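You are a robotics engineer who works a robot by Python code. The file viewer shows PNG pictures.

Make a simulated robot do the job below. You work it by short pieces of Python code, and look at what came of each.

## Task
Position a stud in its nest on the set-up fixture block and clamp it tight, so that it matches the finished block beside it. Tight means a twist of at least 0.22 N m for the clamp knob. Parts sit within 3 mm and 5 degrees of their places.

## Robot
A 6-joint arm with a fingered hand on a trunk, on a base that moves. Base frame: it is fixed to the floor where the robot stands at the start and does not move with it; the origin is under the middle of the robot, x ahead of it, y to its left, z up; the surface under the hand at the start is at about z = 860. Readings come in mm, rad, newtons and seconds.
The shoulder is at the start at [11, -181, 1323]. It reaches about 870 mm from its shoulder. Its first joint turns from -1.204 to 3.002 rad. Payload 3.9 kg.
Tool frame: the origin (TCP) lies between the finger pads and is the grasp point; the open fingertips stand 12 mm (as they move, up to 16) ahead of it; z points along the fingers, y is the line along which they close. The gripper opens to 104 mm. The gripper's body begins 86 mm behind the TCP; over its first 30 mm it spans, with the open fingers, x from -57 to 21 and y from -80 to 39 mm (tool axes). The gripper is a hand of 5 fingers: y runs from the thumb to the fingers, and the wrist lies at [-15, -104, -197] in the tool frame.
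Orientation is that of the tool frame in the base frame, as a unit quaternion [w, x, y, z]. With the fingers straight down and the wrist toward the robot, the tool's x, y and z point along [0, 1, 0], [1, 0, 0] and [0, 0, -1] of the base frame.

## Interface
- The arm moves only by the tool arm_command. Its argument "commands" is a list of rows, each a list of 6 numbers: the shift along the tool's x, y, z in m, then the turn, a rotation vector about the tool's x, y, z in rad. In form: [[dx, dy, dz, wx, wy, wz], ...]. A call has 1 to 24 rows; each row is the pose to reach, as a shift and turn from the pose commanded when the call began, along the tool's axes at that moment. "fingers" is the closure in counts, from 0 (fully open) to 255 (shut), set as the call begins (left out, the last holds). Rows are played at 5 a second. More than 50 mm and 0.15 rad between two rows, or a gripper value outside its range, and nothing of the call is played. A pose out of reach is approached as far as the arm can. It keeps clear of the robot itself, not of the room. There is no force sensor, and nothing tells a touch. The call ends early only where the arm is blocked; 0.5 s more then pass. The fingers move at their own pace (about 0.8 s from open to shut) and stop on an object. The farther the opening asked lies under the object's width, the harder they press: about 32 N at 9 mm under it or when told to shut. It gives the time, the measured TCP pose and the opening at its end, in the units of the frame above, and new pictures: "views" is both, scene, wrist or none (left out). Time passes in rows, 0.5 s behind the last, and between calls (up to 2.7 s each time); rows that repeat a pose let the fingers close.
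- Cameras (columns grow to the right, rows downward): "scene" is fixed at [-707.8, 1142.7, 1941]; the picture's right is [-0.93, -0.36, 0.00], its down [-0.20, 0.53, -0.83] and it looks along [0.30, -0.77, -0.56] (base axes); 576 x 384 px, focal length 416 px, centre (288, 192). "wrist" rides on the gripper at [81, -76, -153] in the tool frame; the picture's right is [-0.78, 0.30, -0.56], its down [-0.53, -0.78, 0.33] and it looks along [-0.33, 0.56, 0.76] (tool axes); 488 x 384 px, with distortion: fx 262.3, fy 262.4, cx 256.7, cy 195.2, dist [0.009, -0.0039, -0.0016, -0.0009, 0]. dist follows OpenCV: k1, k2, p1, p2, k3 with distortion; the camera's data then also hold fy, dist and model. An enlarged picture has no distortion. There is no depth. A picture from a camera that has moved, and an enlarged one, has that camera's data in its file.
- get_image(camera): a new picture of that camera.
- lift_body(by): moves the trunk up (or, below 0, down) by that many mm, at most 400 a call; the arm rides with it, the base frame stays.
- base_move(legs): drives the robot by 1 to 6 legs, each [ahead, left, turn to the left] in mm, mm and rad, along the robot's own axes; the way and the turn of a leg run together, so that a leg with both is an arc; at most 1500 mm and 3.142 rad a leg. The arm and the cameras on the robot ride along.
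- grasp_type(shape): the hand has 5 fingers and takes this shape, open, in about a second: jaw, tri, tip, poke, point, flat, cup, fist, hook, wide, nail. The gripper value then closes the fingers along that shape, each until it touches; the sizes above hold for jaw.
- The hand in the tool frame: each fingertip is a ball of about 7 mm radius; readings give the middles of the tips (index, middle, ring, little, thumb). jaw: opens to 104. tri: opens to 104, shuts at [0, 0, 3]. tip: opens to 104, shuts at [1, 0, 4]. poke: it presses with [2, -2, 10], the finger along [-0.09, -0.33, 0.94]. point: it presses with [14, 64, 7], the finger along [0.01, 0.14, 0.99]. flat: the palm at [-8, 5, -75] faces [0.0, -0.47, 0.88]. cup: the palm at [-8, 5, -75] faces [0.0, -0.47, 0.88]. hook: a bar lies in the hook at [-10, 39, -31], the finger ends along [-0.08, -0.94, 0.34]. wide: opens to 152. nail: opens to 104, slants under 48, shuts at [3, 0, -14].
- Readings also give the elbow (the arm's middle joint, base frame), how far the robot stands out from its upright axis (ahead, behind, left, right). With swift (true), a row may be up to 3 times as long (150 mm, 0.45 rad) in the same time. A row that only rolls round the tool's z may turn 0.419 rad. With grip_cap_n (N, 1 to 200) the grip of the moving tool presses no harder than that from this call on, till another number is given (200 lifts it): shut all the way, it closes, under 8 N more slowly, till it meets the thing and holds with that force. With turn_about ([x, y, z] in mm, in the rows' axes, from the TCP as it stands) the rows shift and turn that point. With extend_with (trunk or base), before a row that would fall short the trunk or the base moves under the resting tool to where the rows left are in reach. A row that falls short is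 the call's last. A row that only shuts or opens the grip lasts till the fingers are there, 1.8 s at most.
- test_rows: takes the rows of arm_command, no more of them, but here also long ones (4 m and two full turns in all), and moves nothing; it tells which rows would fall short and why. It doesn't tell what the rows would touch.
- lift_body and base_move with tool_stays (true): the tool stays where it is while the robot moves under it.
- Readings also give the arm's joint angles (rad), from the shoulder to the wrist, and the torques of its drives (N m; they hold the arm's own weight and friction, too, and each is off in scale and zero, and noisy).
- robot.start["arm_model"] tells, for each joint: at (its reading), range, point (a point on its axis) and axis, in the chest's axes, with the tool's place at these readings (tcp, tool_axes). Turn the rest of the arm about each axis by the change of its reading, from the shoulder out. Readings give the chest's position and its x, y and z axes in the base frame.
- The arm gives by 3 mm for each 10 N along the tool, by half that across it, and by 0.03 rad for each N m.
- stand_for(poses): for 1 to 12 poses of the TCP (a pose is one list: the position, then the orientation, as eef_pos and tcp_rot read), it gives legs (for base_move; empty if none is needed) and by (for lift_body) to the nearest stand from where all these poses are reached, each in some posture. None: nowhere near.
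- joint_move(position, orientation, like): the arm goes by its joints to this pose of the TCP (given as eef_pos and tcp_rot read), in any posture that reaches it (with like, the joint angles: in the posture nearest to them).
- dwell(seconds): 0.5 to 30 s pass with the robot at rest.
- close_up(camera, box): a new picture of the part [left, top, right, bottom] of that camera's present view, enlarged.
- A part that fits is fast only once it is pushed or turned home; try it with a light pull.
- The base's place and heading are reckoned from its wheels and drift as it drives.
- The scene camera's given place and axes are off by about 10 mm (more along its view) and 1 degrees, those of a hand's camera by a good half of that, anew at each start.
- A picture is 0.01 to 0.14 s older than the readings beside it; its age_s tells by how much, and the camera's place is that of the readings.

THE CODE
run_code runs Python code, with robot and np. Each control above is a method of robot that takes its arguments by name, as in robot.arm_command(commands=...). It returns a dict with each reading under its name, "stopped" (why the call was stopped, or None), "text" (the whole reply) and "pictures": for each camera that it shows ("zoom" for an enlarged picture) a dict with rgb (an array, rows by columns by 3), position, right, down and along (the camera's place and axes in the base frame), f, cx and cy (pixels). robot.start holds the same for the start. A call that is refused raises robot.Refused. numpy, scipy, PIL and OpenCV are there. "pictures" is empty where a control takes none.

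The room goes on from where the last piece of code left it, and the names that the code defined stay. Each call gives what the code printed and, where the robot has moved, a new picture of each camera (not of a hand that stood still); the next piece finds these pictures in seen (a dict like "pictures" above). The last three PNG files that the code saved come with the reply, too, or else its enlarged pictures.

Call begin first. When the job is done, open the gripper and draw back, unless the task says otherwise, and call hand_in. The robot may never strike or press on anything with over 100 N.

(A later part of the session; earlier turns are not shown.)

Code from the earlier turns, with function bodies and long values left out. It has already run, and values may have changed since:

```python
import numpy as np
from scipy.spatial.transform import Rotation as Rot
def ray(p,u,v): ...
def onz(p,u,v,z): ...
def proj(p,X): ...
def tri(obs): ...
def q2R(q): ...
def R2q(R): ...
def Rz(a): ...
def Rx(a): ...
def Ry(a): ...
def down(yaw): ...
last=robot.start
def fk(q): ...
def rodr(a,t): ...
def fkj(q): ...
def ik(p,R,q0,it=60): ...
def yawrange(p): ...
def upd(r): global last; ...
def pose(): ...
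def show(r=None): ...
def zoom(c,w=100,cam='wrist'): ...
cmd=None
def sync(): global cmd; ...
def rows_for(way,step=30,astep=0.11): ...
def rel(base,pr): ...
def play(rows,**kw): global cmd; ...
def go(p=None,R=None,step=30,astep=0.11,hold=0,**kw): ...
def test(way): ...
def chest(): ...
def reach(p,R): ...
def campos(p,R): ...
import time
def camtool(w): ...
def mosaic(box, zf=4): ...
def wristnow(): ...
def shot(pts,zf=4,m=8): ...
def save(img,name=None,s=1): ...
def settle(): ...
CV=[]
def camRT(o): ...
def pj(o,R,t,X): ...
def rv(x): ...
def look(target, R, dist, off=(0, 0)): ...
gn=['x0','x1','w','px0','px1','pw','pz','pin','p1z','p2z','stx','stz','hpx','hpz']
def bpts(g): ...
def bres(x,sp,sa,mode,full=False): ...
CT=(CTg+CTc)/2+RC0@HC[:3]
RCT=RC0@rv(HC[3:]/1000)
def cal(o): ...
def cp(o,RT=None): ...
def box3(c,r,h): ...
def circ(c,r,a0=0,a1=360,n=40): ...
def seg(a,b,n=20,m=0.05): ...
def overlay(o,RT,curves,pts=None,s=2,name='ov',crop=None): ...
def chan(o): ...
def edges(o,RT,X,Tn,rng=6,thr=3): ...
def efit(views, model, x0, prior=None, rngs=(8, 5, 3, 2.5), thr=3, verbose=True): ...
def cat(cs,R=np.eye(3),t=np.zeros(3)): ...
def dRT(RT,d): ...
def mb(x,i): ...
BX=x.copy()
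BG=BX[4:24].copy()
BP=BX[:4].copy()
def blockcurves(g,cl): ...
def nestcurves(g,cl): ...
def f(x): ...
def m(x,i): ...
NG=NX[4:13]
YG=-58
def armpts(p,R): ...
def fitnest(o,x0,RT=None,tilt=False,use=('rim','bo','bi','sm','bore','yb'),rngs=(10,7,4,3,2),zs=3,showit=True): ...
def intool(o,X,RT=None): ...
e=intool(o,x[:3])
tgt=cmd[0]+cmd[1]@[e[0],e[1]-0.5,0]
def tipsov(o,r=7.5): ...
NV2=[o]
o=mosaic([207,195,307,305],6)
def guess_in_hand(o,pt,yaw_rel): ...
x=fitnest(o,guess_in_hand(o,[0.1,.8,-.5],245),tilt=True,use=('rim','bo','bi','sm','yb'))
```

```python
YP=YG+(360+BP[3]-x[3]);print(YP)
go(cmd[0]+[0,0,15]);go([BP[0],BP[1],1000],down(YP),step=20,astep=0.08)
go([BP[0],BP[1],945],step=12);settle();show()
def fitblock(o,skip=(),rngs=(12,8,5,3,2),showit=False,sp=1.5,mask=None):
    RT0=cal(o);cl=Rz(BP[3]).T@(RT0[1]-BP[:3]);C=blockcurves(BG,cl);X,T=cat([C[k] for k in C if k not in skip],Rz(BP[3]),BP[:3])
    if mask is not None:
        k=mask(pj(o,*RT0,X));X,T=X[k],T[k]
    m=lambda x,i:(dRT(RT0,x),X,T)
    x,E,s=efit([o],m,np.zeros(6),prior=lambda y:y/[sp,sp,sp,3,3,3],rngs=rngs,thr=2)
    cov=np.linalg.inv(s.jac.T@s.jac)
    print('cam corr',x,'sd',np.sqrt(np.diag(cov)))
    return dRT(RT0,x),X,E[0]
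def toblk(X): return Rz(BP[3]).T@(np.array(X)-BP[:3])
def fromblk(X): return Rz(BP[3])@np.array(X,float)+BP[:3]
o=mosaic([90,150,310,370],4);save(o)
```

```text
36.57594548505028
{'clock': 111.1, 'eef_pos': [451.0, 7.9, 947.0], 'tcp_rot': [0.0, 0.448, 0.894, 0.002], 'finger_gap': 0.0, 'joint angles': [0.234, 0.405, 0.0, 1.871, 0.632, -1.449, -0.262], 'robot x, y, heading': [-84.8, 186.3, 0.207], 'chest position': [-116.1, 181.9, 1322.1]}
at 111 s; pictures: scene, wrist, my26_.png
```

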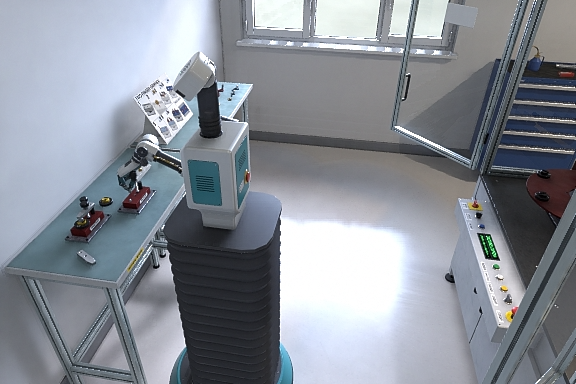

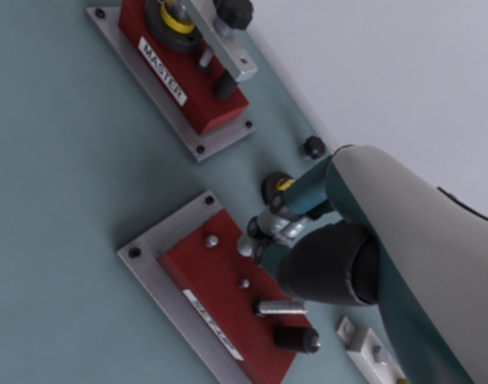

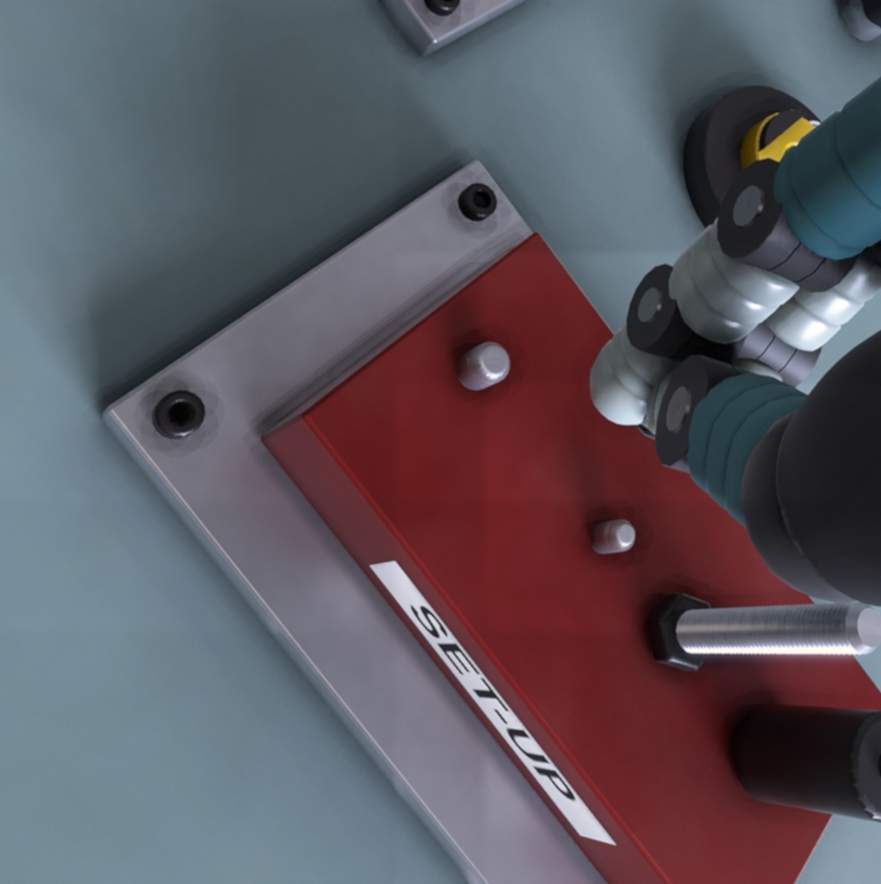

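```python
go([BP[0],BP[1],1010]);go([540,20,1010],down(30),fingers=0);settle()
w=wristnow();o=shot(box3([562,35,868],45,12),zf=6,m=0);save(o)
z=zoom((110,203),70,'scene');save(z)
```

```text
at 115 s; pictures: scene, wrist, my27_.png, my28_.png
```

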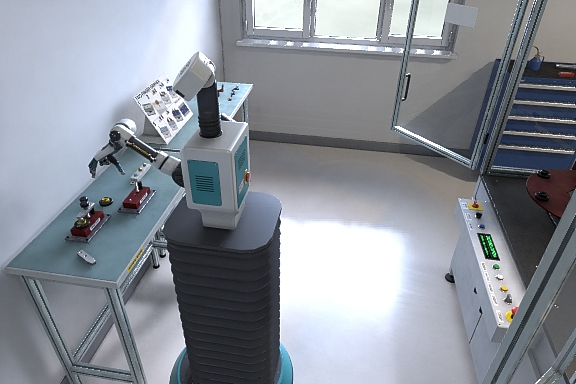

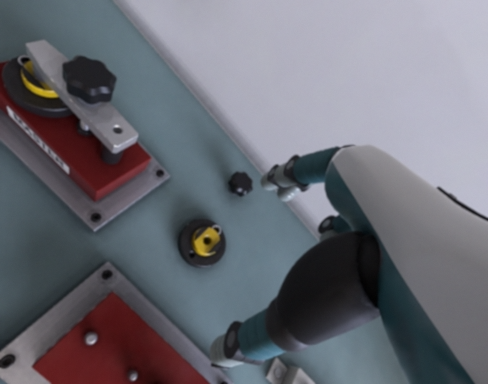

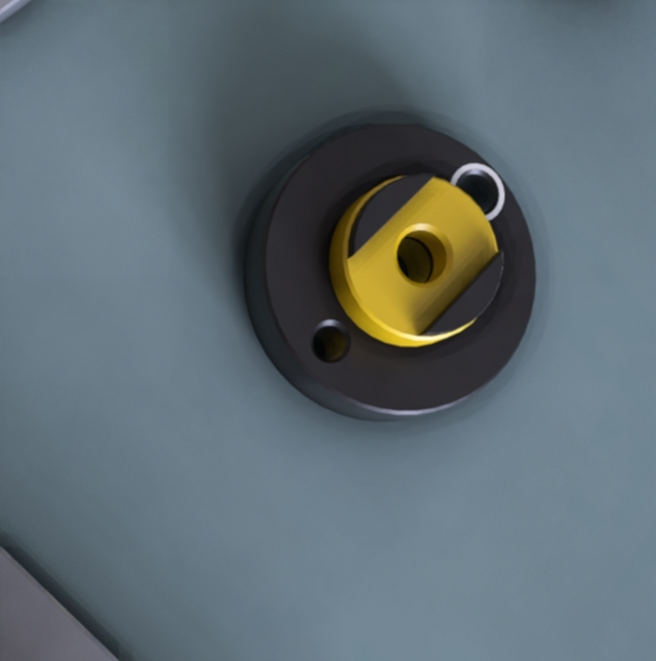

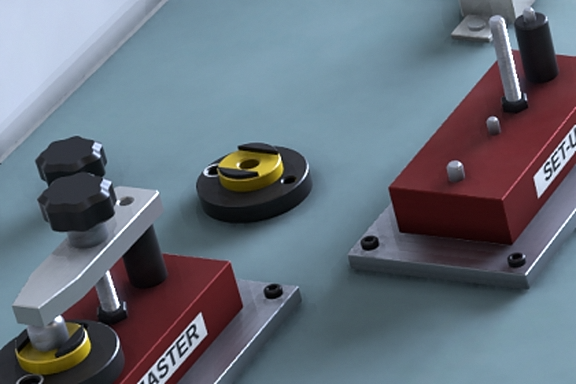

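```python
oc=cp(o);a=onz(oc,477,191,871.3);b=onz(oc,331,341,871.3);c=(a+b)/2;print(a,b,np.degrees(np.arctan2(*(b-a)[1::-1])))
x=fitnest(o,[*c,np.degrees(np.arctan2(*(b-a)[1::-1]))],use=('rim','bo','bi','sm','yb'),showit=False,zs=1);print(x)
print(robot.start['text'][:1500])
```

```text
[601.69  43.49 871.3 ] [558.96  34.79 871.3 ] -168.5019107024075
inliers [(110, 170, 0.19)]
[ 581.02   39.    869.56 -168.79    0.      0.  ]
clock: 0.0
eef_pos: [451.9, -382.2, 1065.3]
tcp_rot: [0.0, 0.708, 0.707, 0.001]
finger_gap: 103.5
shape: jaw
fingertips: [[6.4, 58.4, 3.5], [-11.2, 59.3, 4.0], [-28.0, 58.8, 0.1], [-43.3, 56.8, -18.9], [-0.4, -58.6, 2.1]]
joint angles: [0.145, 0.923, 0.0, 2.131, 0.778, -1.443, 0.44]
joint torques: [10.22, 9.69, 0.55, 5.87, -0.92, 0.94, 0.01]
elbow: [69.5, -444.0, 1129.3]
trunk travel left (down, up): [-425.0, 32.0]
robot x, y, heading: [-4.3, -2.5, -0.003]
stands out: [529.0, 284.0, 284.0, 529.0]
chest position: [-29.2, -5.5, 1322.7]
chest axes: [[1.0, 0.0, -0.0038], [0.0, 1.0, 0.0036], [0.0038, -0.0036, 1.0]]
at 115 s; pictures: none, as the robot has not moved
```

```python
NC=x[:2].copy();YG=-55;NY=191.2
print(reach([*NC,872],down(YG)))
go([*NC,1010],down(YG),fingers=70);go([*NC,886],step=18);settle()
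U=('rim','bo','bi','sm','yb')
o=mosaic([200,205,300,305],6);x=fitnest(o,[NC[0]-2,NC[1]-1,871.3,NY],use=U,showit=False,rngs=(16,10,5,3,2));e=intool(o,x[:3]);print(x,e)
```

```text
(array([ 0.8 , -0.05,  0.  ,  0.61, -0.68, -1.22,  1.38]), np.float64(0.2))
inliers [(95, 170, 0.26)]
[578.01  38.19 871.08 191.08   0.    -0.  ] [-2.96 -0.33 14.89]
at 123 s; pictures: scene, wrist, 247_zoom.png, 248_zoom.png, 249_zoom.png
```

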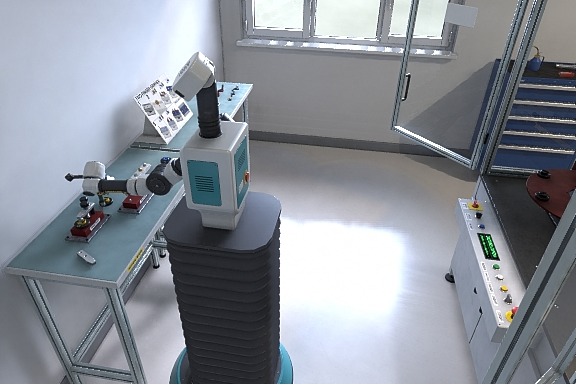

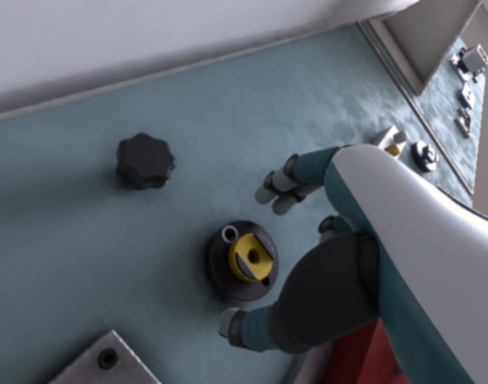

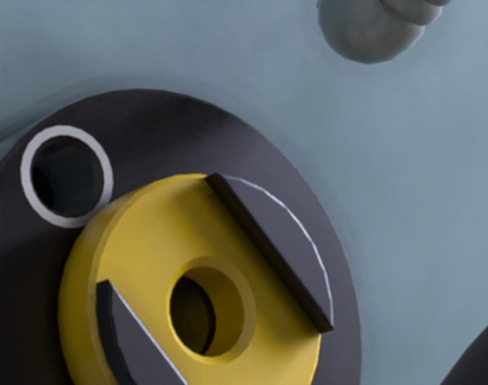

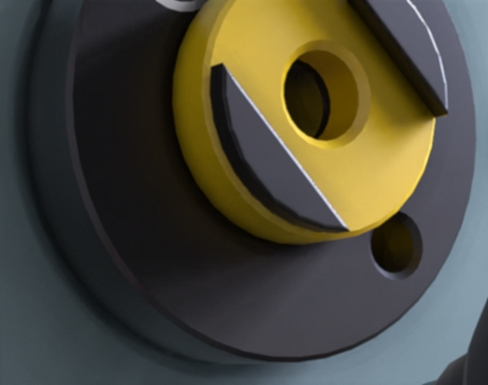

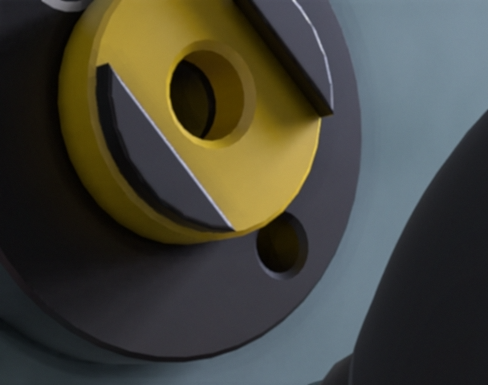

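```python
def nestin(guess,showit=False,tilt=False):
    o=mosaic([209,200,303,300],6)
    x=fitnest(o,guess_in_hand(o,guess[:3],guess[3]),use=U,showit=showit,tilt=tilt,rngs=(16,10,5,3,2))
    R,t=cal(o);Rt=R@RCT.T;Rn=Rx(x[4])@Ry(x[5])@Rz(x[3])
    e=intool(o,x[:3]);yr=(x[3]-np.degrees(np.arctan2(Rt[1,1],Rt[0,1])))%360
    print('  in tool',e,'yaw rel %.2f'%yr,'axis in tool',Rt.T@Rn[:,2]*57.3,'world',x[:4],'gap',last['finger_gap'])
    return np.r_[e,yr],o
go(cmd[0]+cmd[1]@[e[0],e[1]-0.5,13],step=5);settle();g,o=nestin([0,.5,2,246])
for k in range(2):
    go(cmd[0]+[0,0,-1.3]);settle();g,o=nestin(g+[0,0,-1,0])
ims=[]
for f in (100,112,122,132):
    go(fingers=f,hold=3);print(f,last['fingertips']);g,o=nestin(g);ims.append(o['rgb'][:590,:560])
save(np.hstack(ims[1:]))
```

```text
inliers [(105, 170, 0.44)]
  in tool [-0.78  1.34  2.85] yaw rel 245.85 axis in tool [  0.18  -0.17 -57.3 ] world [578.61  38.   871.42 191.08] gap 74.3
inliers [(92, 170, 0.47)]
  in tool [-0.84  1.33  1.11] yaw rel 245.83 axis in tool [  0.16  -0.18 -57.3 ] world [578.11  37.59 871.15 191.06] gap 74.3
inliers [(83, 170, 0.4)]
  in tool [-0.81  1.24  0.71] yaw rel 245.86 axis in tool [  0.12  -0.14 -57.3 ] world [578.85  37.14 870.97 191.1 ] gap 74.2
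100 [[8.6, 39.3, 3.7], [-9.2, 39.0, 4.2], [-25.2, -6.9, -55.3], [-35.6, -7.4, -62.0], [-0.1, -39.8, 3.0]]
inliers [(88, 170, 0.28)]
  in tool [-0.36  0.77  0.01] yaw rel 245.90 axis in tool [  0.12  -0.14 -57.3 ] world [578.94  37.52 871.63 191.14] gap 63.0
112 [[8.6, 36.1, 3.9], [-9.2, 35.9, 3.4], [-25.2, -6.9, -55.3], [-35.6, -7.4, -62.0], [-0.5, -36.6, 3.2]]
inliers [(86, 170, 0.25)]
  in tool [-0.43  1.74  0.13] yaw rel 245.91 axis in tool [  0.12  -0.16 -57.3 ] world [579.24  37.1  871.52 191.15] gap 58.2
122 [[9.3, 34.8, 4.0], [-9.1, 33.5, 4.9], [-25.2, -6.9, -55.3], [-35.6, -7.4, -62.0], [-0.3, -35.4, 3.3]]
inliers [(83, 170, 0.33)]
  in tool [-0.4   1.47  0.07] yaw rel 245.92 axis in tool [  0.12  -0.16 -57.3 ] world [579.21  37.03 871.59 191.15] gap 54.3
132 [[9.4, 33.3, 3.9], [-9.1, 33.6, 4.1], [-24.9, -5.4, -63.3], [-36.2, -6.2, -69.5], [-0.4, -34.2, 3.4]]
inliers [(87, 170, 0.36)]
  in tool [-0.58  1.51  0.36] yaw rel 245.92 axis in tool [  0.21  -0.21 -57.3 ] world [579.18  36.97 871.3  191.15] gap 51.8
at 132 s; pictures: scene, wrist, my29_.png
```

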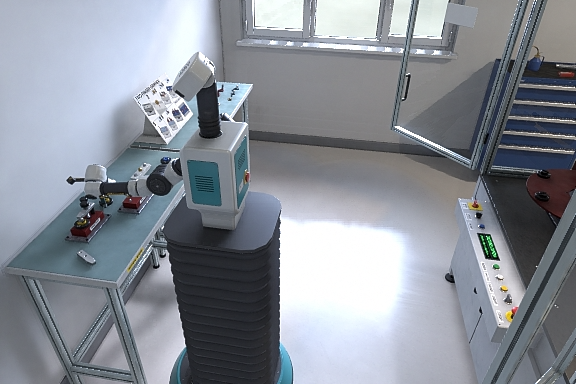

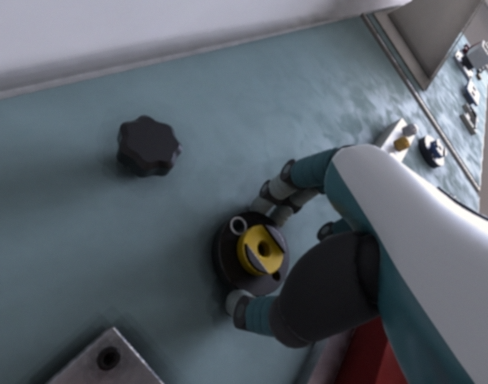

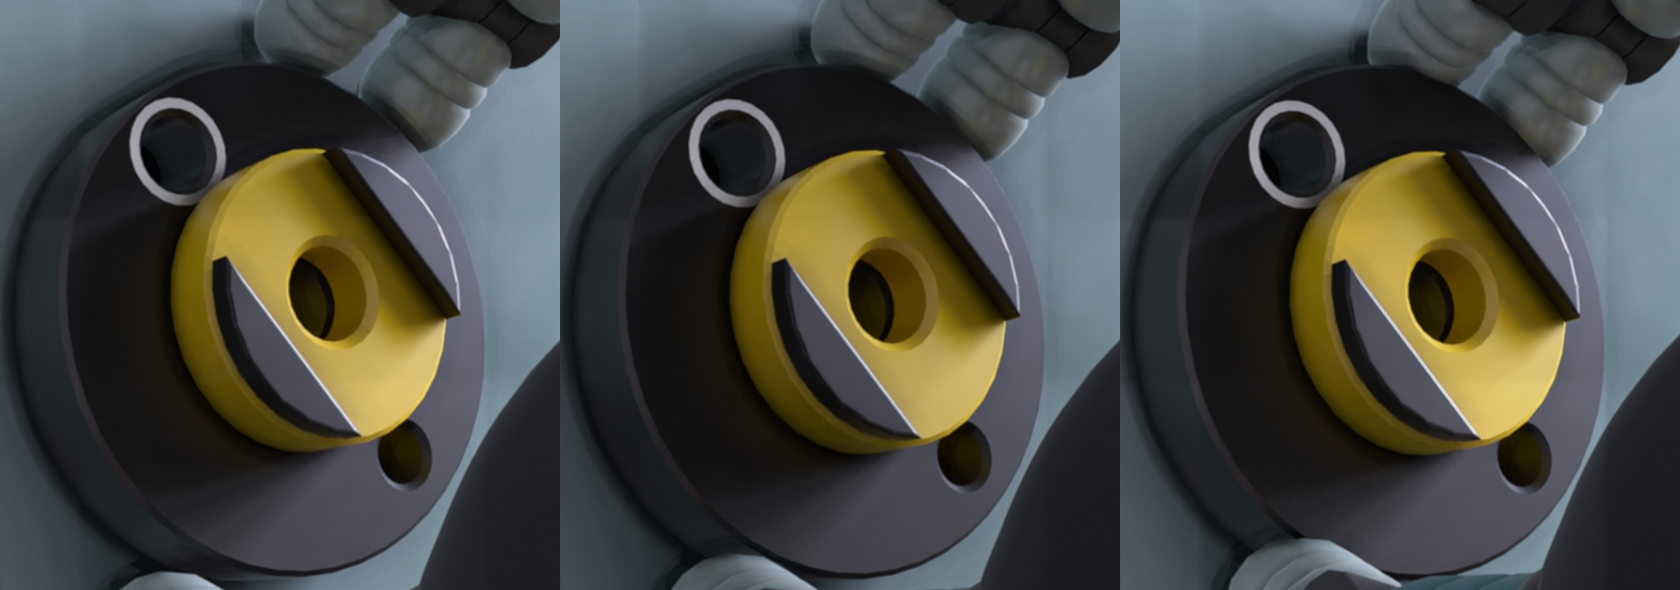

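```python
go(cmd[0]+[0,0,4],step=2);settle();g,o=nestin(g,tilt=True);print(last['fingertips'])
for k in range(3):
    upd(robot.dwell(seconds=8));g,o=nestin(g,tilt=True,showit=(k==2));print(last['fingertips'])
```

```text
inliers [(113, 170, 0.2)]
  in tool [-0.05  1.07 -0.45] yaw rel 246.06 axis in tool [ -0.75   0.62 -57.29] world [579.73  39.34 874.6  191.32] gap 51.7
[[9.4, 33.3, 3.9], [-9.1, 33.6, 4.1], [-25.3, -4.7, -63.6], [-37.7, -6.3, -69.5], [-0.4, -34.2, 3.4]]
inliers [(111, 170, 0.25)]
  in tool [-0.49  1.04 -0.02] yaw rel 246.54 axis in tool [ -1.41   0.82 -57.28] world [579.41  39.04 874.12 191.8 ] gap 51.5
[[8.0, 33.0, 3.6], [-9.1, 33.6, 4.1], [-24.7, -5.1, -62.6], [-36.4, -5.4, -69.6], [-0.4, -34.2, 3.4]]
inliers [(121, 170, 0.19)]
  in tool [-0.11  0.95  0.29] yaw rel 246.11 axis in tool [  0.36   1.05 -57.29] world [579.66  39.34 873.82 191.36] gap 51.3
[[9.4, 32.7, 3.7], [-9.1, 33.6, 4.1], [-24.7, -5.1, -62.6], [-36.3, -6.5, -67.7], [-0.4, -34.2, 3.4]]
inliers [(114, 170, 0.21)]
  in tool [-0.11  1.35  0.28] yaw rel 246.45 axis in tool [  1.2    1.19 -57.28] world [579.9   39.02 873.82 191.71] gap 51.4
[[9.4, 33.7, 4.3], [-9.1, 33.6, 4.1], [-24.7, -5.1, -62.6], [-37.2, -6.3, -69.3], [-0.4, -34.2, 3.4]]
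at 158 s; pictures: scene, wrist, my30_.png
```

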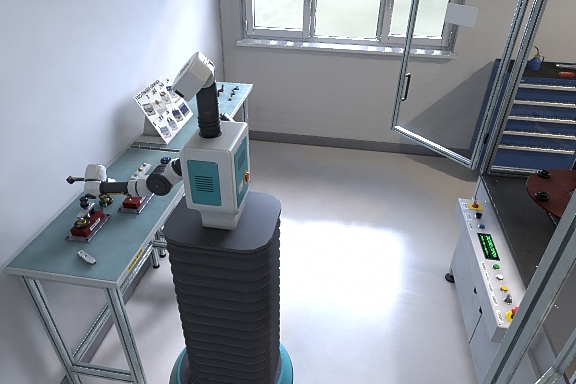

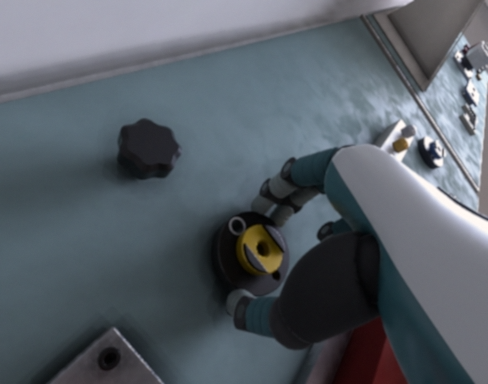

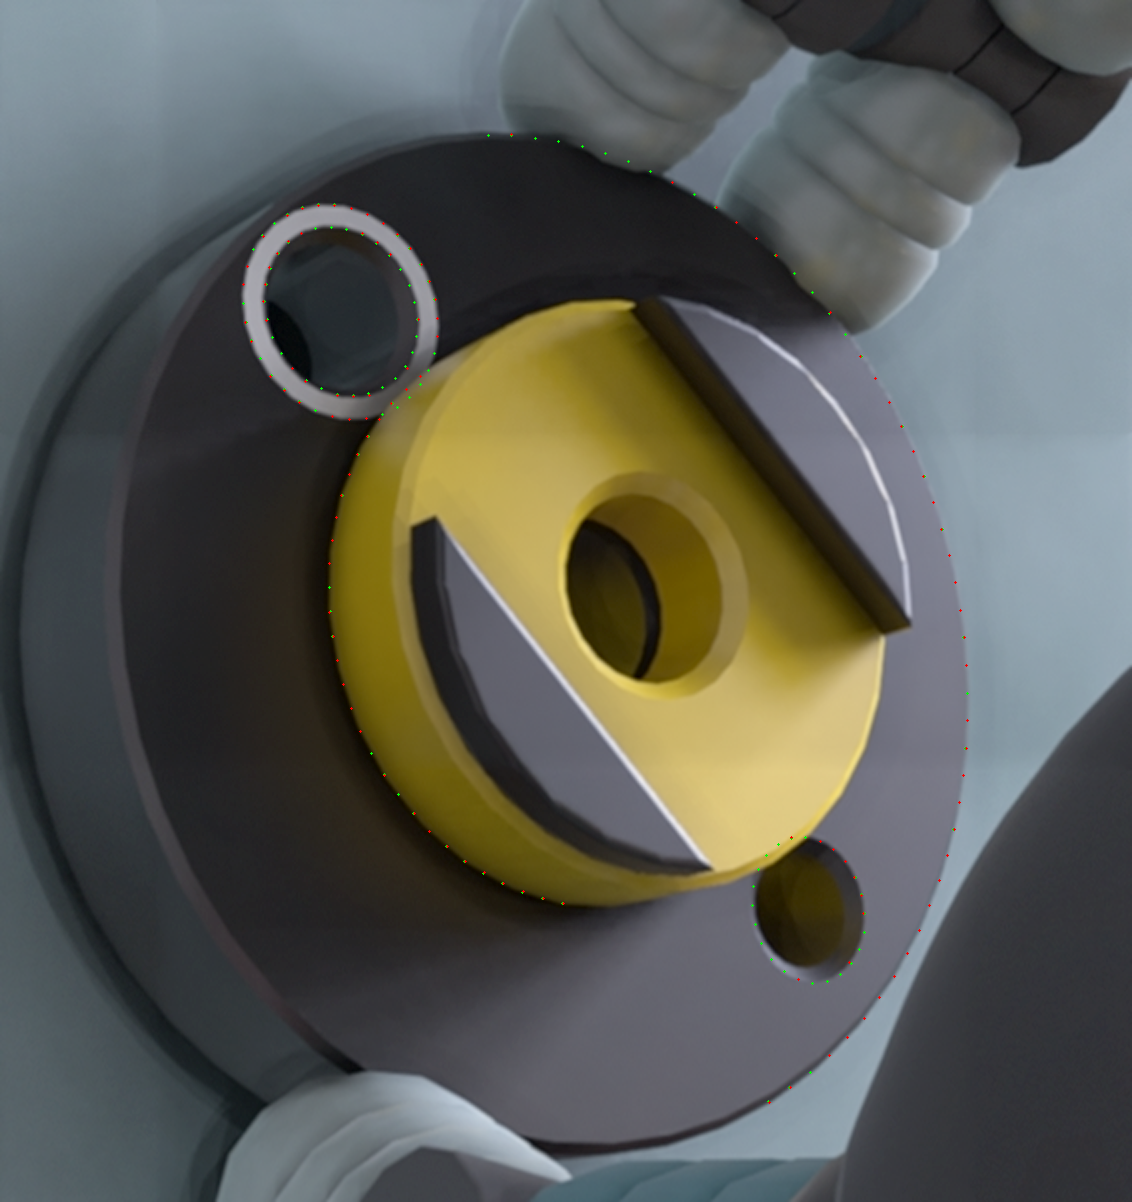

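```python
YP=(360+BP[3])-246.3;print(YP)
p=cmd[0]+[0,0,7]
print([reach(p,down(y))[1] for y in (-55,-30,0,20,YP)])
go(p,step=3);go(p,down(YP),astep=0.07);settle();g,o=nestin(g,tilt=True);print(last['fingertips'])
upd(robot.dwell(seconds=6));g,o=nestin(g,tilt=True,showit=True);print(last['fingertips'])
```

```text
36.22128503860142
[np.float64(0.1), np.float64(0.0), np.float64(0.1), np.float64(0.0), np.float64(0.0)]
off by [2.39 1.12 2.1 ] [ 0.25 -0.04  0.28]
off by [2.79 0.92 1.8 ] [ 0.    0.   -0.07]
inliers [(110, 170, 0.19)]
  in tool [0.14 0.97 1.27] yaw rel 246.86 axis in tool [  1.27   0.45 -57.28] world [580.77  39.53 881.23 282.83] gap 51.3
[[10.0, 33.1, 4.1], [-9.1, 33.6, 4.1], [-25.3, -6.2, -63.6], [-36.8, -6.2, -68.2], [-0.4, -34.2, 3.4]]
inliers [(118, 170, 0.2)]
  in tool [0.1  1.   1.33] yaw rel 246.87 axis in tool [  1.29   0.4  -57.28] world [581.14  39.86 881.51 282.87] gap 51.3
[[10.0, 33.1, 4.1], [-9.1, 33.6, 4.1], [-25.3, -6.2, -63.6], [-36.8, -6.2, -68.2], [-0.4, -34.2, 3.4]]
at 170 s; pictures: scene, wrist, my31_.png
```

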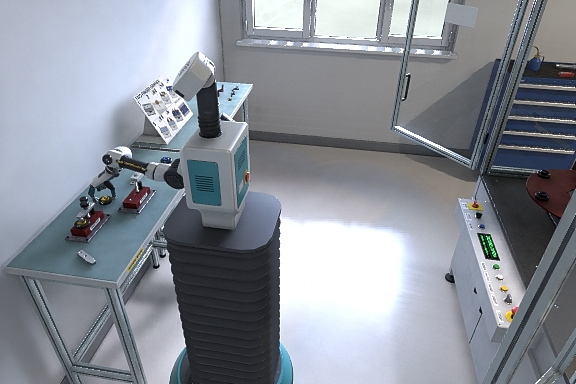

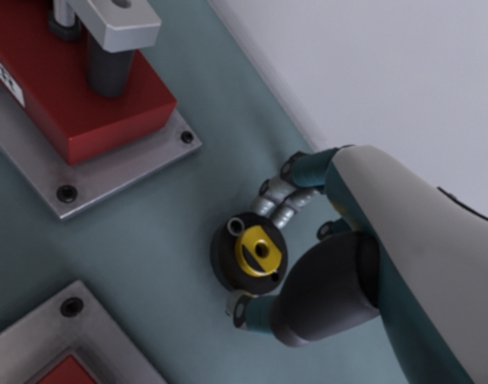

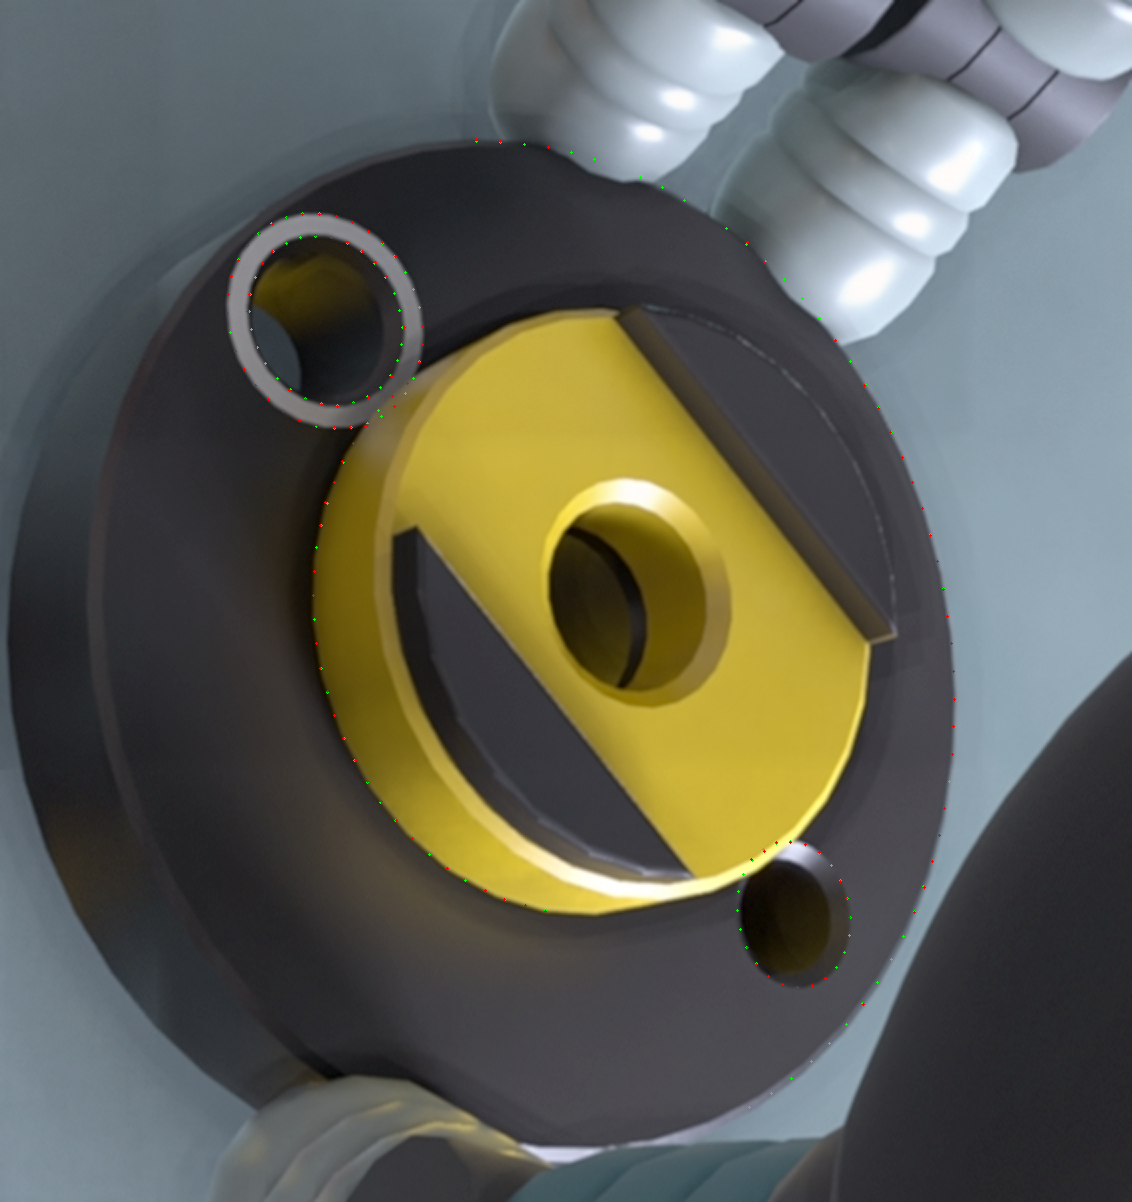

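```python
go(cmd[0]+[0,0,-9.7],step=2.5);settle();g,o=nestin(g)
go(fingers=80,hold=3);settle();g,o=nestin(g)
PN=cmd[0].copy();print(PN)
go([PN[0],PN[1],935],step=15)
go([BP[0],BP[1],935],step=20,fingers=122);go([BP[0],BP[1],926],step=5);settle()
o=mosaic([90,150,340,384],4)
RT,X,E=fitblock(o);save(overlay(o,RT,[X],E,s=1))
Rt=RT[0]@RCT.T;print('TCP in block',toblk(RT[1]-Rt@CT),'cmd',toblk(cmd[0]),'rot err',Rot.from_matrix(Rt@cmd[1].T).as_rotvec()*57.3)
save(zoom((138,190),60,'scene'))
```

```text
inliers [(85, 170, 0.38)]
  in tool [-0.74  1.4   1.65] yaw rel 246.70 axis in tool [  0.2    0.02 -57.3 ] world [580.78  39.23 871.51 282.66] gap 51.3
inliers [(104, 170, 0.49)]
  in tool [-0.88  1.76  1.19] yaw rel 246.63 axis in tool [  0.14  -0.01 -57.3 ] world [581.25  39.62 870.26 282.65] gap 73.4
[578.11  37.98 871.7 ]
off by [3.   0.41 1.1 ] [0.21 0.15 0.19]
inliers [(57, 230, 0.1)]
cam corr [-1.14 -0.12 -0.8   1.29  1.97 -0.19] sd [0.33 0.27 0.22 1.03 1.7  0.97]
TCP in block [-0.63  1.25 26.35] cmd [ 0.    0.   26.42] rot err [0.32 0.21 0.23]
at 180 s; pictures: scene, wrist, my32_.png, my33_.png
```

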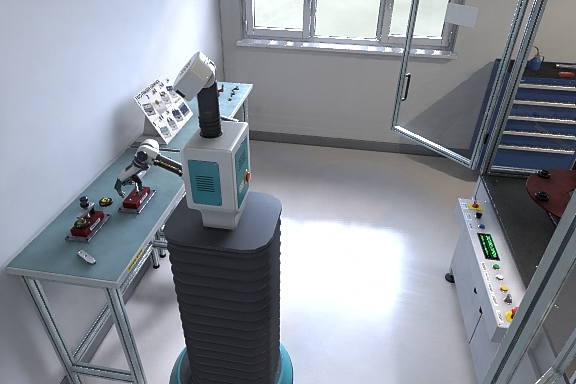

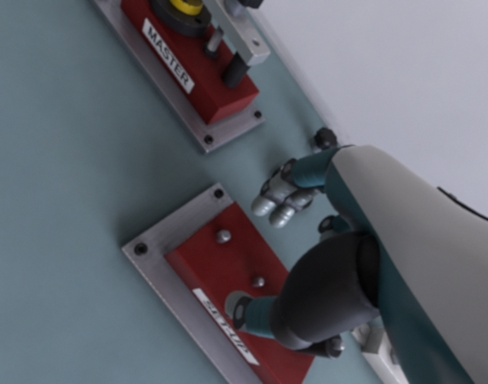

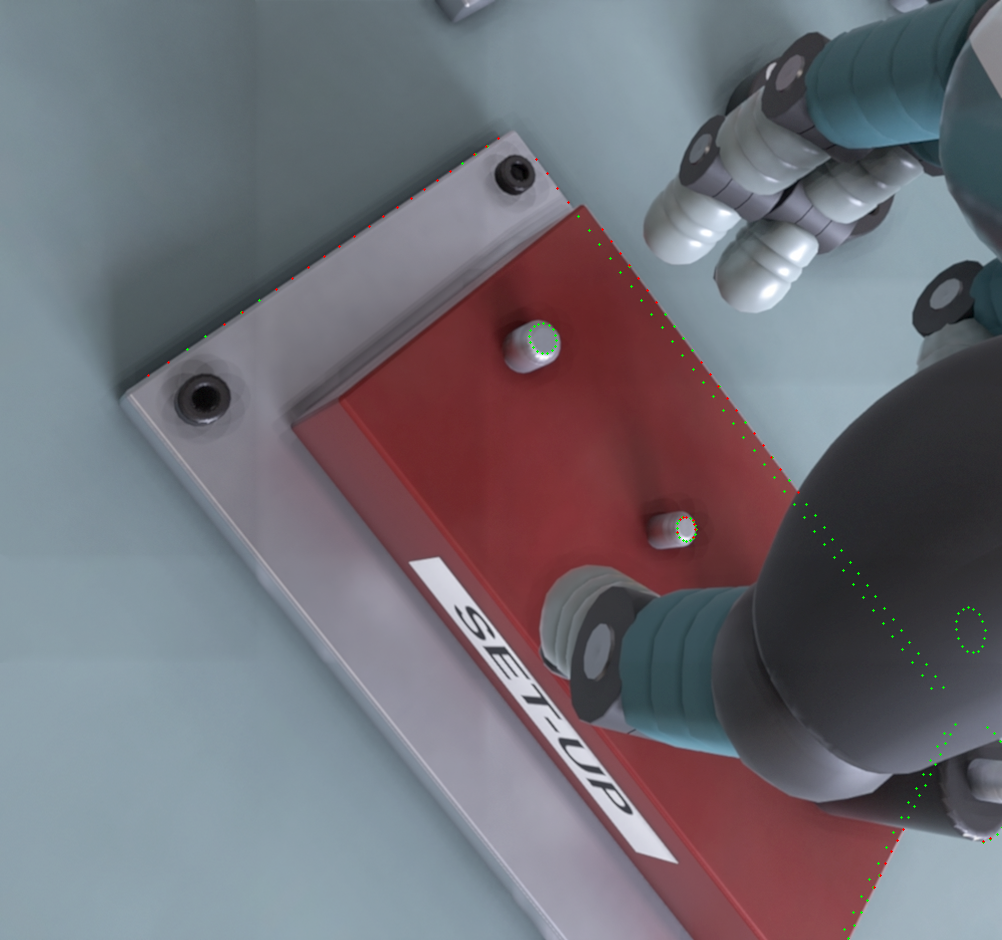

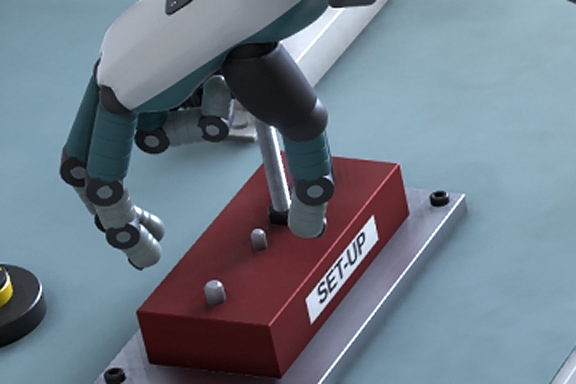

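```python
DRY=o;DRYRT=RT
def onplane_blk(o,RT,uv,axis,val):
    d=RT[0]@np.array([(uv[0]-o['cx'])/o['f'],(uv[1]-o['cy'])/o['f'],1]);p=toblk(RT[1]);d=Rz(BP[3]).T@d
    return p+d*(val-p[axis])/d[axis]
for uv in [(411,562),(438,558),(677,861),(638,853)]: print(onplane_blk(o,RT,uv,1,-32.1))
for uv in [(205,397),(517,173)]: print([onplane_blk(o,RT,uv,2,z) for z in(-25,-26)])
print(onplane_blk(o,RT,(292,427),2,-29.3),onplane_blk(o,RT,(340,399),2,0.3))
_bc=blockcurves
def blockcurves2(g,e,cl):
    cs=_bc(g,cl);x0,x1,w,px0,px1,pw,pz=g[:7]
    lx0,lx1,lz0,lz1,sx0,sx1,sy,sz,sr,bz,fw=e
    if cl[1]<-w-25:
        y=-w;cs['l1']=seg([lx0,y,lz0],[lx1,y,lz0],24);cs['l2']=seg([lx0,y,lz1],[lx1,y,lz1],24)
        cs['l3']=seg([lx0,y,lz0],[lx0,y,lz1],8,.2);cs['l4']=seg([lx1,y,lz0],[lx1,y,lz1],8,.2)
        cs['rb']=seg([x0,y,bz],[x1,y,bz],30)
    for k,(sx,s_y) in enumerate([(sx0,sy),(sx0,-sy),(sx1,sy),(sx1,-sy)]):
        a=np.degrees(np.arctan2(cl[1]-s_y,cl[0]-sx));cs['s%d'%k]=circ([sx,s_y,sz],sr,a+100,a+260,14)
    if cl[1]>w+10: cs['rbb']=seg([x0,w,bz],[x1,w,bz],30)
    # drop plate edges hidden behind the red block
    for k in list(cs):
        if k[0] in 'ps' and k not in('p1','p2','st'):
            X,T=cs[k];t=np.linspace(0.01,1,12)[:,None,None];Z=X[None]+(cl-X)[None]*(t*(0-X[:,2:3])[None]/(cl[2]-X[:,2:3])[None])
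            cs[k]=(X,T,~((Z[...,0]>x0-1.5)&(Z[...,0]<x1+1.5)&(abs(Z[...,1])<w+1.5)).any(0))
    return cs
def catk(cs,keep,R,t):
    X,T=cat(cs,R,t);return X[keep],T[keep]
def keepof(cs): return np.concatenate([c[2] if len(c)>2 else np.ones(len(c[0]),bool) for c in cs])
```

```text
[ -2.68 -32.1  -20.55]
[ -2.59 -32.1   -7.86]
[ 67.01 -32.1   -7.2 ]
[ 67.95 -32.1  -21.35]
[array([-49.07, -41.  , -25.  ]), array([-49.09, -40.74, -26.  ])]
[array([-49.08,  40.47, -25.  ]), array([-49.1 ,  41.14, -26.  ])]
[-35.13 -31.18 -29.3 ] [-35.29 -31.44   0.3 ]
at 180 s; pictures: none, as the robot has not moved
```

```python
CV.append(DRY)
e0=[-2.6,67.3,-21,-7.5,-49.1,113.4,40.8,-25.5,4.25,-29.3,0]
R2,t2=cal(DRY);dl=np.r_[DRYRT[1]-t2,Rot.from_matrix(DRYRT[0]@R2.T).as_rotvec()*1000]
CLs=[toblk(cal(o)[1]) for o in CV];KP=[keepof(list(blockcurves2(BG,e0,cl).values())) for cl in CLs]
def mb(x,i):
    RT=dRT(cal(CV[i]),x[35+6*i:41+6*i])
    return (RT,*catk(list(blockcurves2(np.r_[x[4:24]],x[24:35],CLs[i]).values()),KP[i],Rz(x[3]),x[:3]))
x0=np.r_[BX[:24],e0,BX[24:],dl]
t=time.time()
x,E,s=efit(CV,mb,x0,prior=lambda y:np.r_[(y[35:].reshape(-1,6)/[.5,.5,.5,1.5,1.5,1.5]).ravel(),y[34]],rngs=(4,2.5,2),thr=2);print(time.time()-t)
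print(x[:4],dict(zip(gn+['r1','r2','rs','rh','rH','Hz'],np.round(x[4:24],2).tolist())),x[24:35]);print(x[35:].reshape(-1,6));BX2=x.copy()
save(overlay(CV[9],mb(x,9)[0],[mb(x,9)[1]],E[9],s=1));save(overlay(CV[8],mb(x,8)[0],[mb(x,8)[1]],E[8],s=1))
```

```text
inliers [(282, 404, 0.14), (298, 403, 0.11), (270, 380, 0.13), (214, 326, 0.15), (209, 326, 0.13), (204, 340, 0.12), (234, 329, 0.15), (222, 350, 0.27), (261, 349, 0.2), (155, 312, 0.11)]
134.68370866775513
[449.3    7.47 900.18 -77.48] {'x0': -35.91, 'x1': 99.94, 'w': 32.12, 'px0': -58.09, 'px1': 122.29, 'pw': 49.94, 'pz': -29.16, 'pin': 21.77, 'p1z': 10.13, 'p2z': 10.23, 'stx': 46.25, 'stz': 59.09, 'hpx': 78.46, 'hpz': 44.69, 'r1': 2.73, 'r2': 2.1, 'rs': 3.09, 'rh': 2.07, 'rH': 8.92, 'Hz': 36.12} [ -3.08  67.48 -22.14  -6.67 -49.   113.13  41.01 -25.41   4.36 -27.05  -0.  ]
[[ 0.25  0.05 -0.62 -0.09  1.52 -0.77]
 [-0.09  0.19 -0.48 -0.09  0.02  0.19]
 [ 0.08  0.47  0.21 -2.54  0.53  1.44]
 [ 0.14  0.11  0.82  1.14  1.38  0.09]
 [ 0.47 -0.2   0.   -2.25  1.79 -0.08]
 [-0.28 -0.13  0.1  -0.54  2.06 -0.25]
 [ 0.3  -0.8   0.   -0.61 -0.71  0.69]
 [ 0.21 -0.04  0.14 -1.15  4.44 -0.36]
 [-0.31  0.27  0.24  1.69  2.    0.4 ]
 [-0.77  0.08 -0.42  0.26  2.19 -0.47]]
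at 180 s; pictures: my34_.png, my35_.png
```

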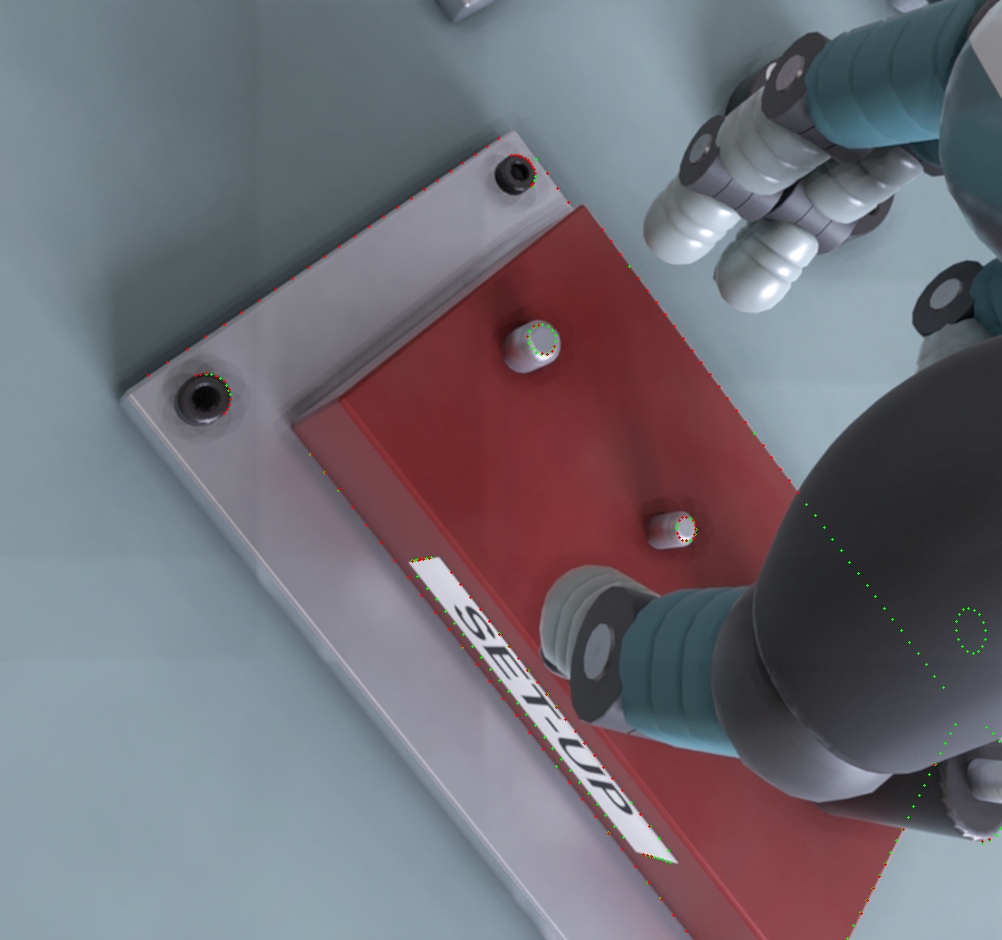

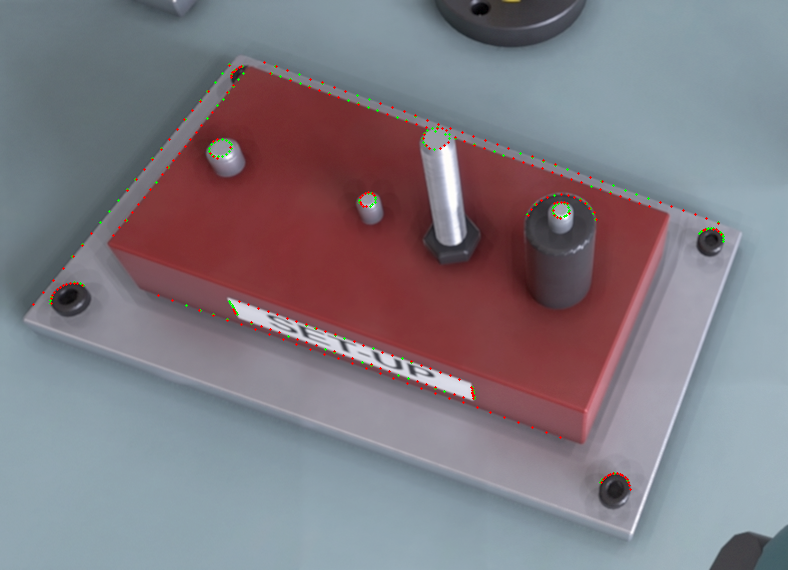

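```python
BP=BX2[:4].copy();BG=BX2[4:24].copy();BE=BX2[24:35].copy()
def fitblock(o,skip=(),rngs=(14,8,5,3,2),sp=1.5,mask=None,verbose=False):
    RT0=cal(o);cl=toblk(RT0[1]);C=blockcurves2(BG,BE,cl);cs=[C[k] for k in C if k not in skip];X,T=catk(cs,keepof(cs),Rz(BP[3]),BP[:3])
    if mask is not None:
        k=mask(X,RT0);X,T=X[k],T[k]
    m=lambda x,i:(dRT(RT0,x),X,T)
    x,E,s=efit([o],m,np.zeros(6),prior=lambda y:(y-[0,0,0,0,1.5,0])/[sp,sp,sp,2,2,2],rngs=rngs,thr=2)
    if verbose: print('cam corr',x,'sd',np.sqrt(np.diag(np.linalg.inv(s.jac.T@s.jac))))
    return dRT(RT0,x),X,E[0]
def nestmeas(g,showit=True):
    o=mosaic([105,165,303,384],4)
    RT,X,E=fitblock(o,skip=('p1','p2','st','hp','H','l1','l2','rb'),verbose=True)
    o6=mosaic([209,200,303,300],6)
    Rt=RT[0]@RCT.T;p=RT[1]-Rt@CT;x0=np.r_[p+Rt@g[:3],np.degrees(np.arctan2(Rt[1,1],Rt[0,1]))+g[3]]
    x=fitnest(o6,x0,RT=RT,tilt=True,use=U,showit=False,rngs=(12,8,5,3,2))
    Rn=Rx(x[4])@Ry(x[5])@Rz(x[3]);bot=x[:3]+Rn@[0,0,-12]
    yaw=(x[3]-BP[3]+180)%360-180;g=np.r_[intool(o,x[:3],RT),(x[3]-np.degrees(np.arctan2(Rt[1,1],Rt[0,1])))%360]
    print('nest bottom in block',toblk(bot),'yaw %.2f'%yaw,'tilt',x[4:],'| in tool',g,'gap',last['finger_gap'],'TCP',toblk(p),'cmd',toblk(cmd[0]))
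    if showit: save(overlay(o,RT,[X,cat(list(nestcurves(NG,toblk(RT[1])).values()),Rn,x[:3])[0]],E,s=1))
    return toblk(bot),yaw,g
go([PN[0],PN[1],935],fingers=80,step=20);go([PN[0],PN[1],878],step=14);settle();g,o=nestin([0,1,7,246.6])
go(cmd[0]+cmd[1]@[g[0]+.3,g[1]-1.0,g[2]+0.2],step=3);settle();g,o=nestin([0,1,0,246.6])
```

```text
inliers [(98, 170, 0.48)]
  in tool [-0.96  1.35  8.62] yaw rel 246.13 axis in tool [  0.25  -0.   -57.3 ] world [580.73  39.25 870.94 282.56] gap 72.5
off by [ 1.52 -0.16  3.32] [ 0.31 -0.16  0.19]
inliers [(87, 170, 0.38)]
  in tool [0.73 2.05 0.26] yaw rel 246.21 axis in tool [  0.12   0.15 -57.3 ] world [580.98  38.88 870.87 282.59] gap 72.6
at 187 s; pictures: scene, wrist, 362_zoom.png, 363_zoom.png, 364_zoom.png
```

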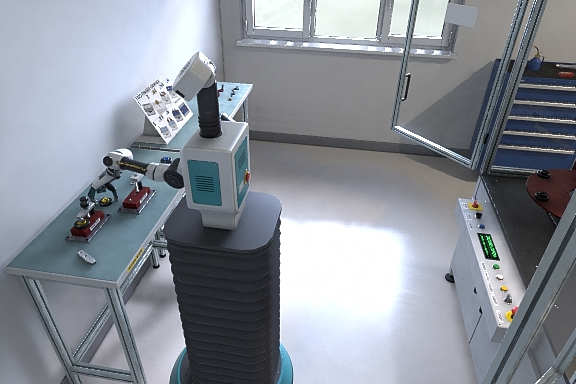

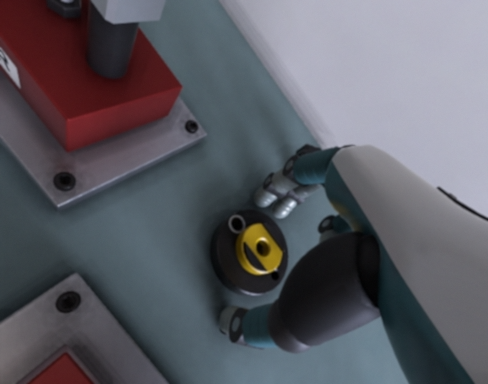

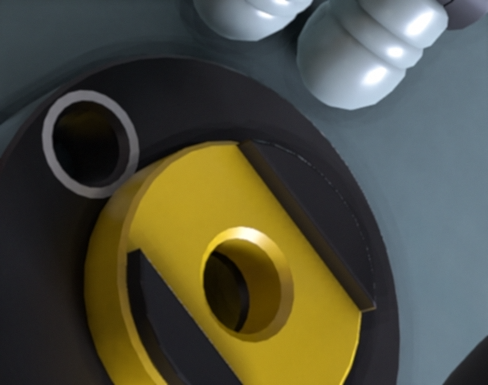

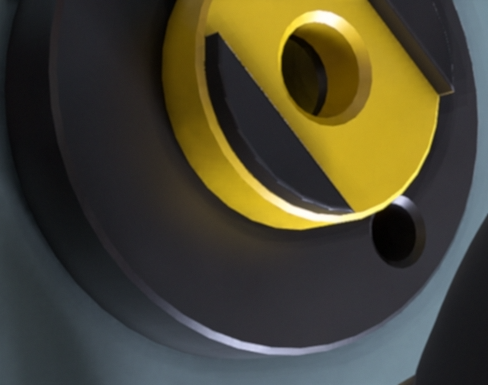

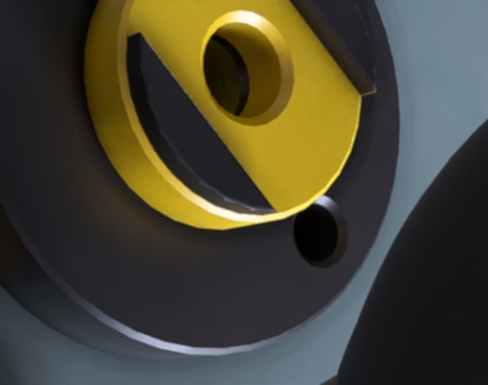

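```python
go(fingers=112,hold=2);go(fingers=133,hold=4)
go(cmd[0]+[0,0,6],step=3);g,o=nestin([0,1,0,246.3],tilt=True);print(last['fingertips'])
assert 48<last['finger_gap']<56 and g[2]<1.5
YP=360+BP[3]-g[3]
tg=fromblk([0.6,-1.25,0])[:2]-(down(YP)@[g[0],g[1],0])[:2]
rows=rows_for([([cmd[0][0],cmd[0][1],932],down(YP))],step=10)+[]
play(rows);go([*tg,932],down(YP),step=14);go([*tg,926.5],step=3)
b,yw,g=nestmeas(g)
```

```text
off by [1.42 0.24 3.02] [0.15 0.05 0.19]
off by [1.32 0.04 3.12] [ 0.26 -0.    0.19]
inliers [(106, 170, 0.2)]
  in tool [ 1.63  0.96 -0.59] yaw rel 245.99 axis in tool [  0.29   0.42 -57.3 ] world [579.43  40.16 874.39 282.36] gap 51.5
[[9.4, 33.4, 4.1], [-8.8, 32.1, 2.6], [-25.3, -3.8, -65.8], [-36.8, -4.2, -69.7], [0.9, -33.7, 3.4]]
inliers [(67, 155, 0.08)]
cam corr [-0.19  0.54 -1.06  0.48  0.36 -0.58] sd [0.3  0.29 0.23 1.39 1.55 0.55]
inliers [(107, 170, 0.24)]
nest bottom in block [-0.1  -1.72 14.42] yaw 0.09 tilt [-1.1  -0.07] | in tool [  1.48   0.82  -0.22 246.2 ] gap 51.4 TCP [ 1.35 -1.83 26.19] cmd [ 2.48 -1.46 26.32]
at 196 s; pictures: scene, wrist, my36_.png
```

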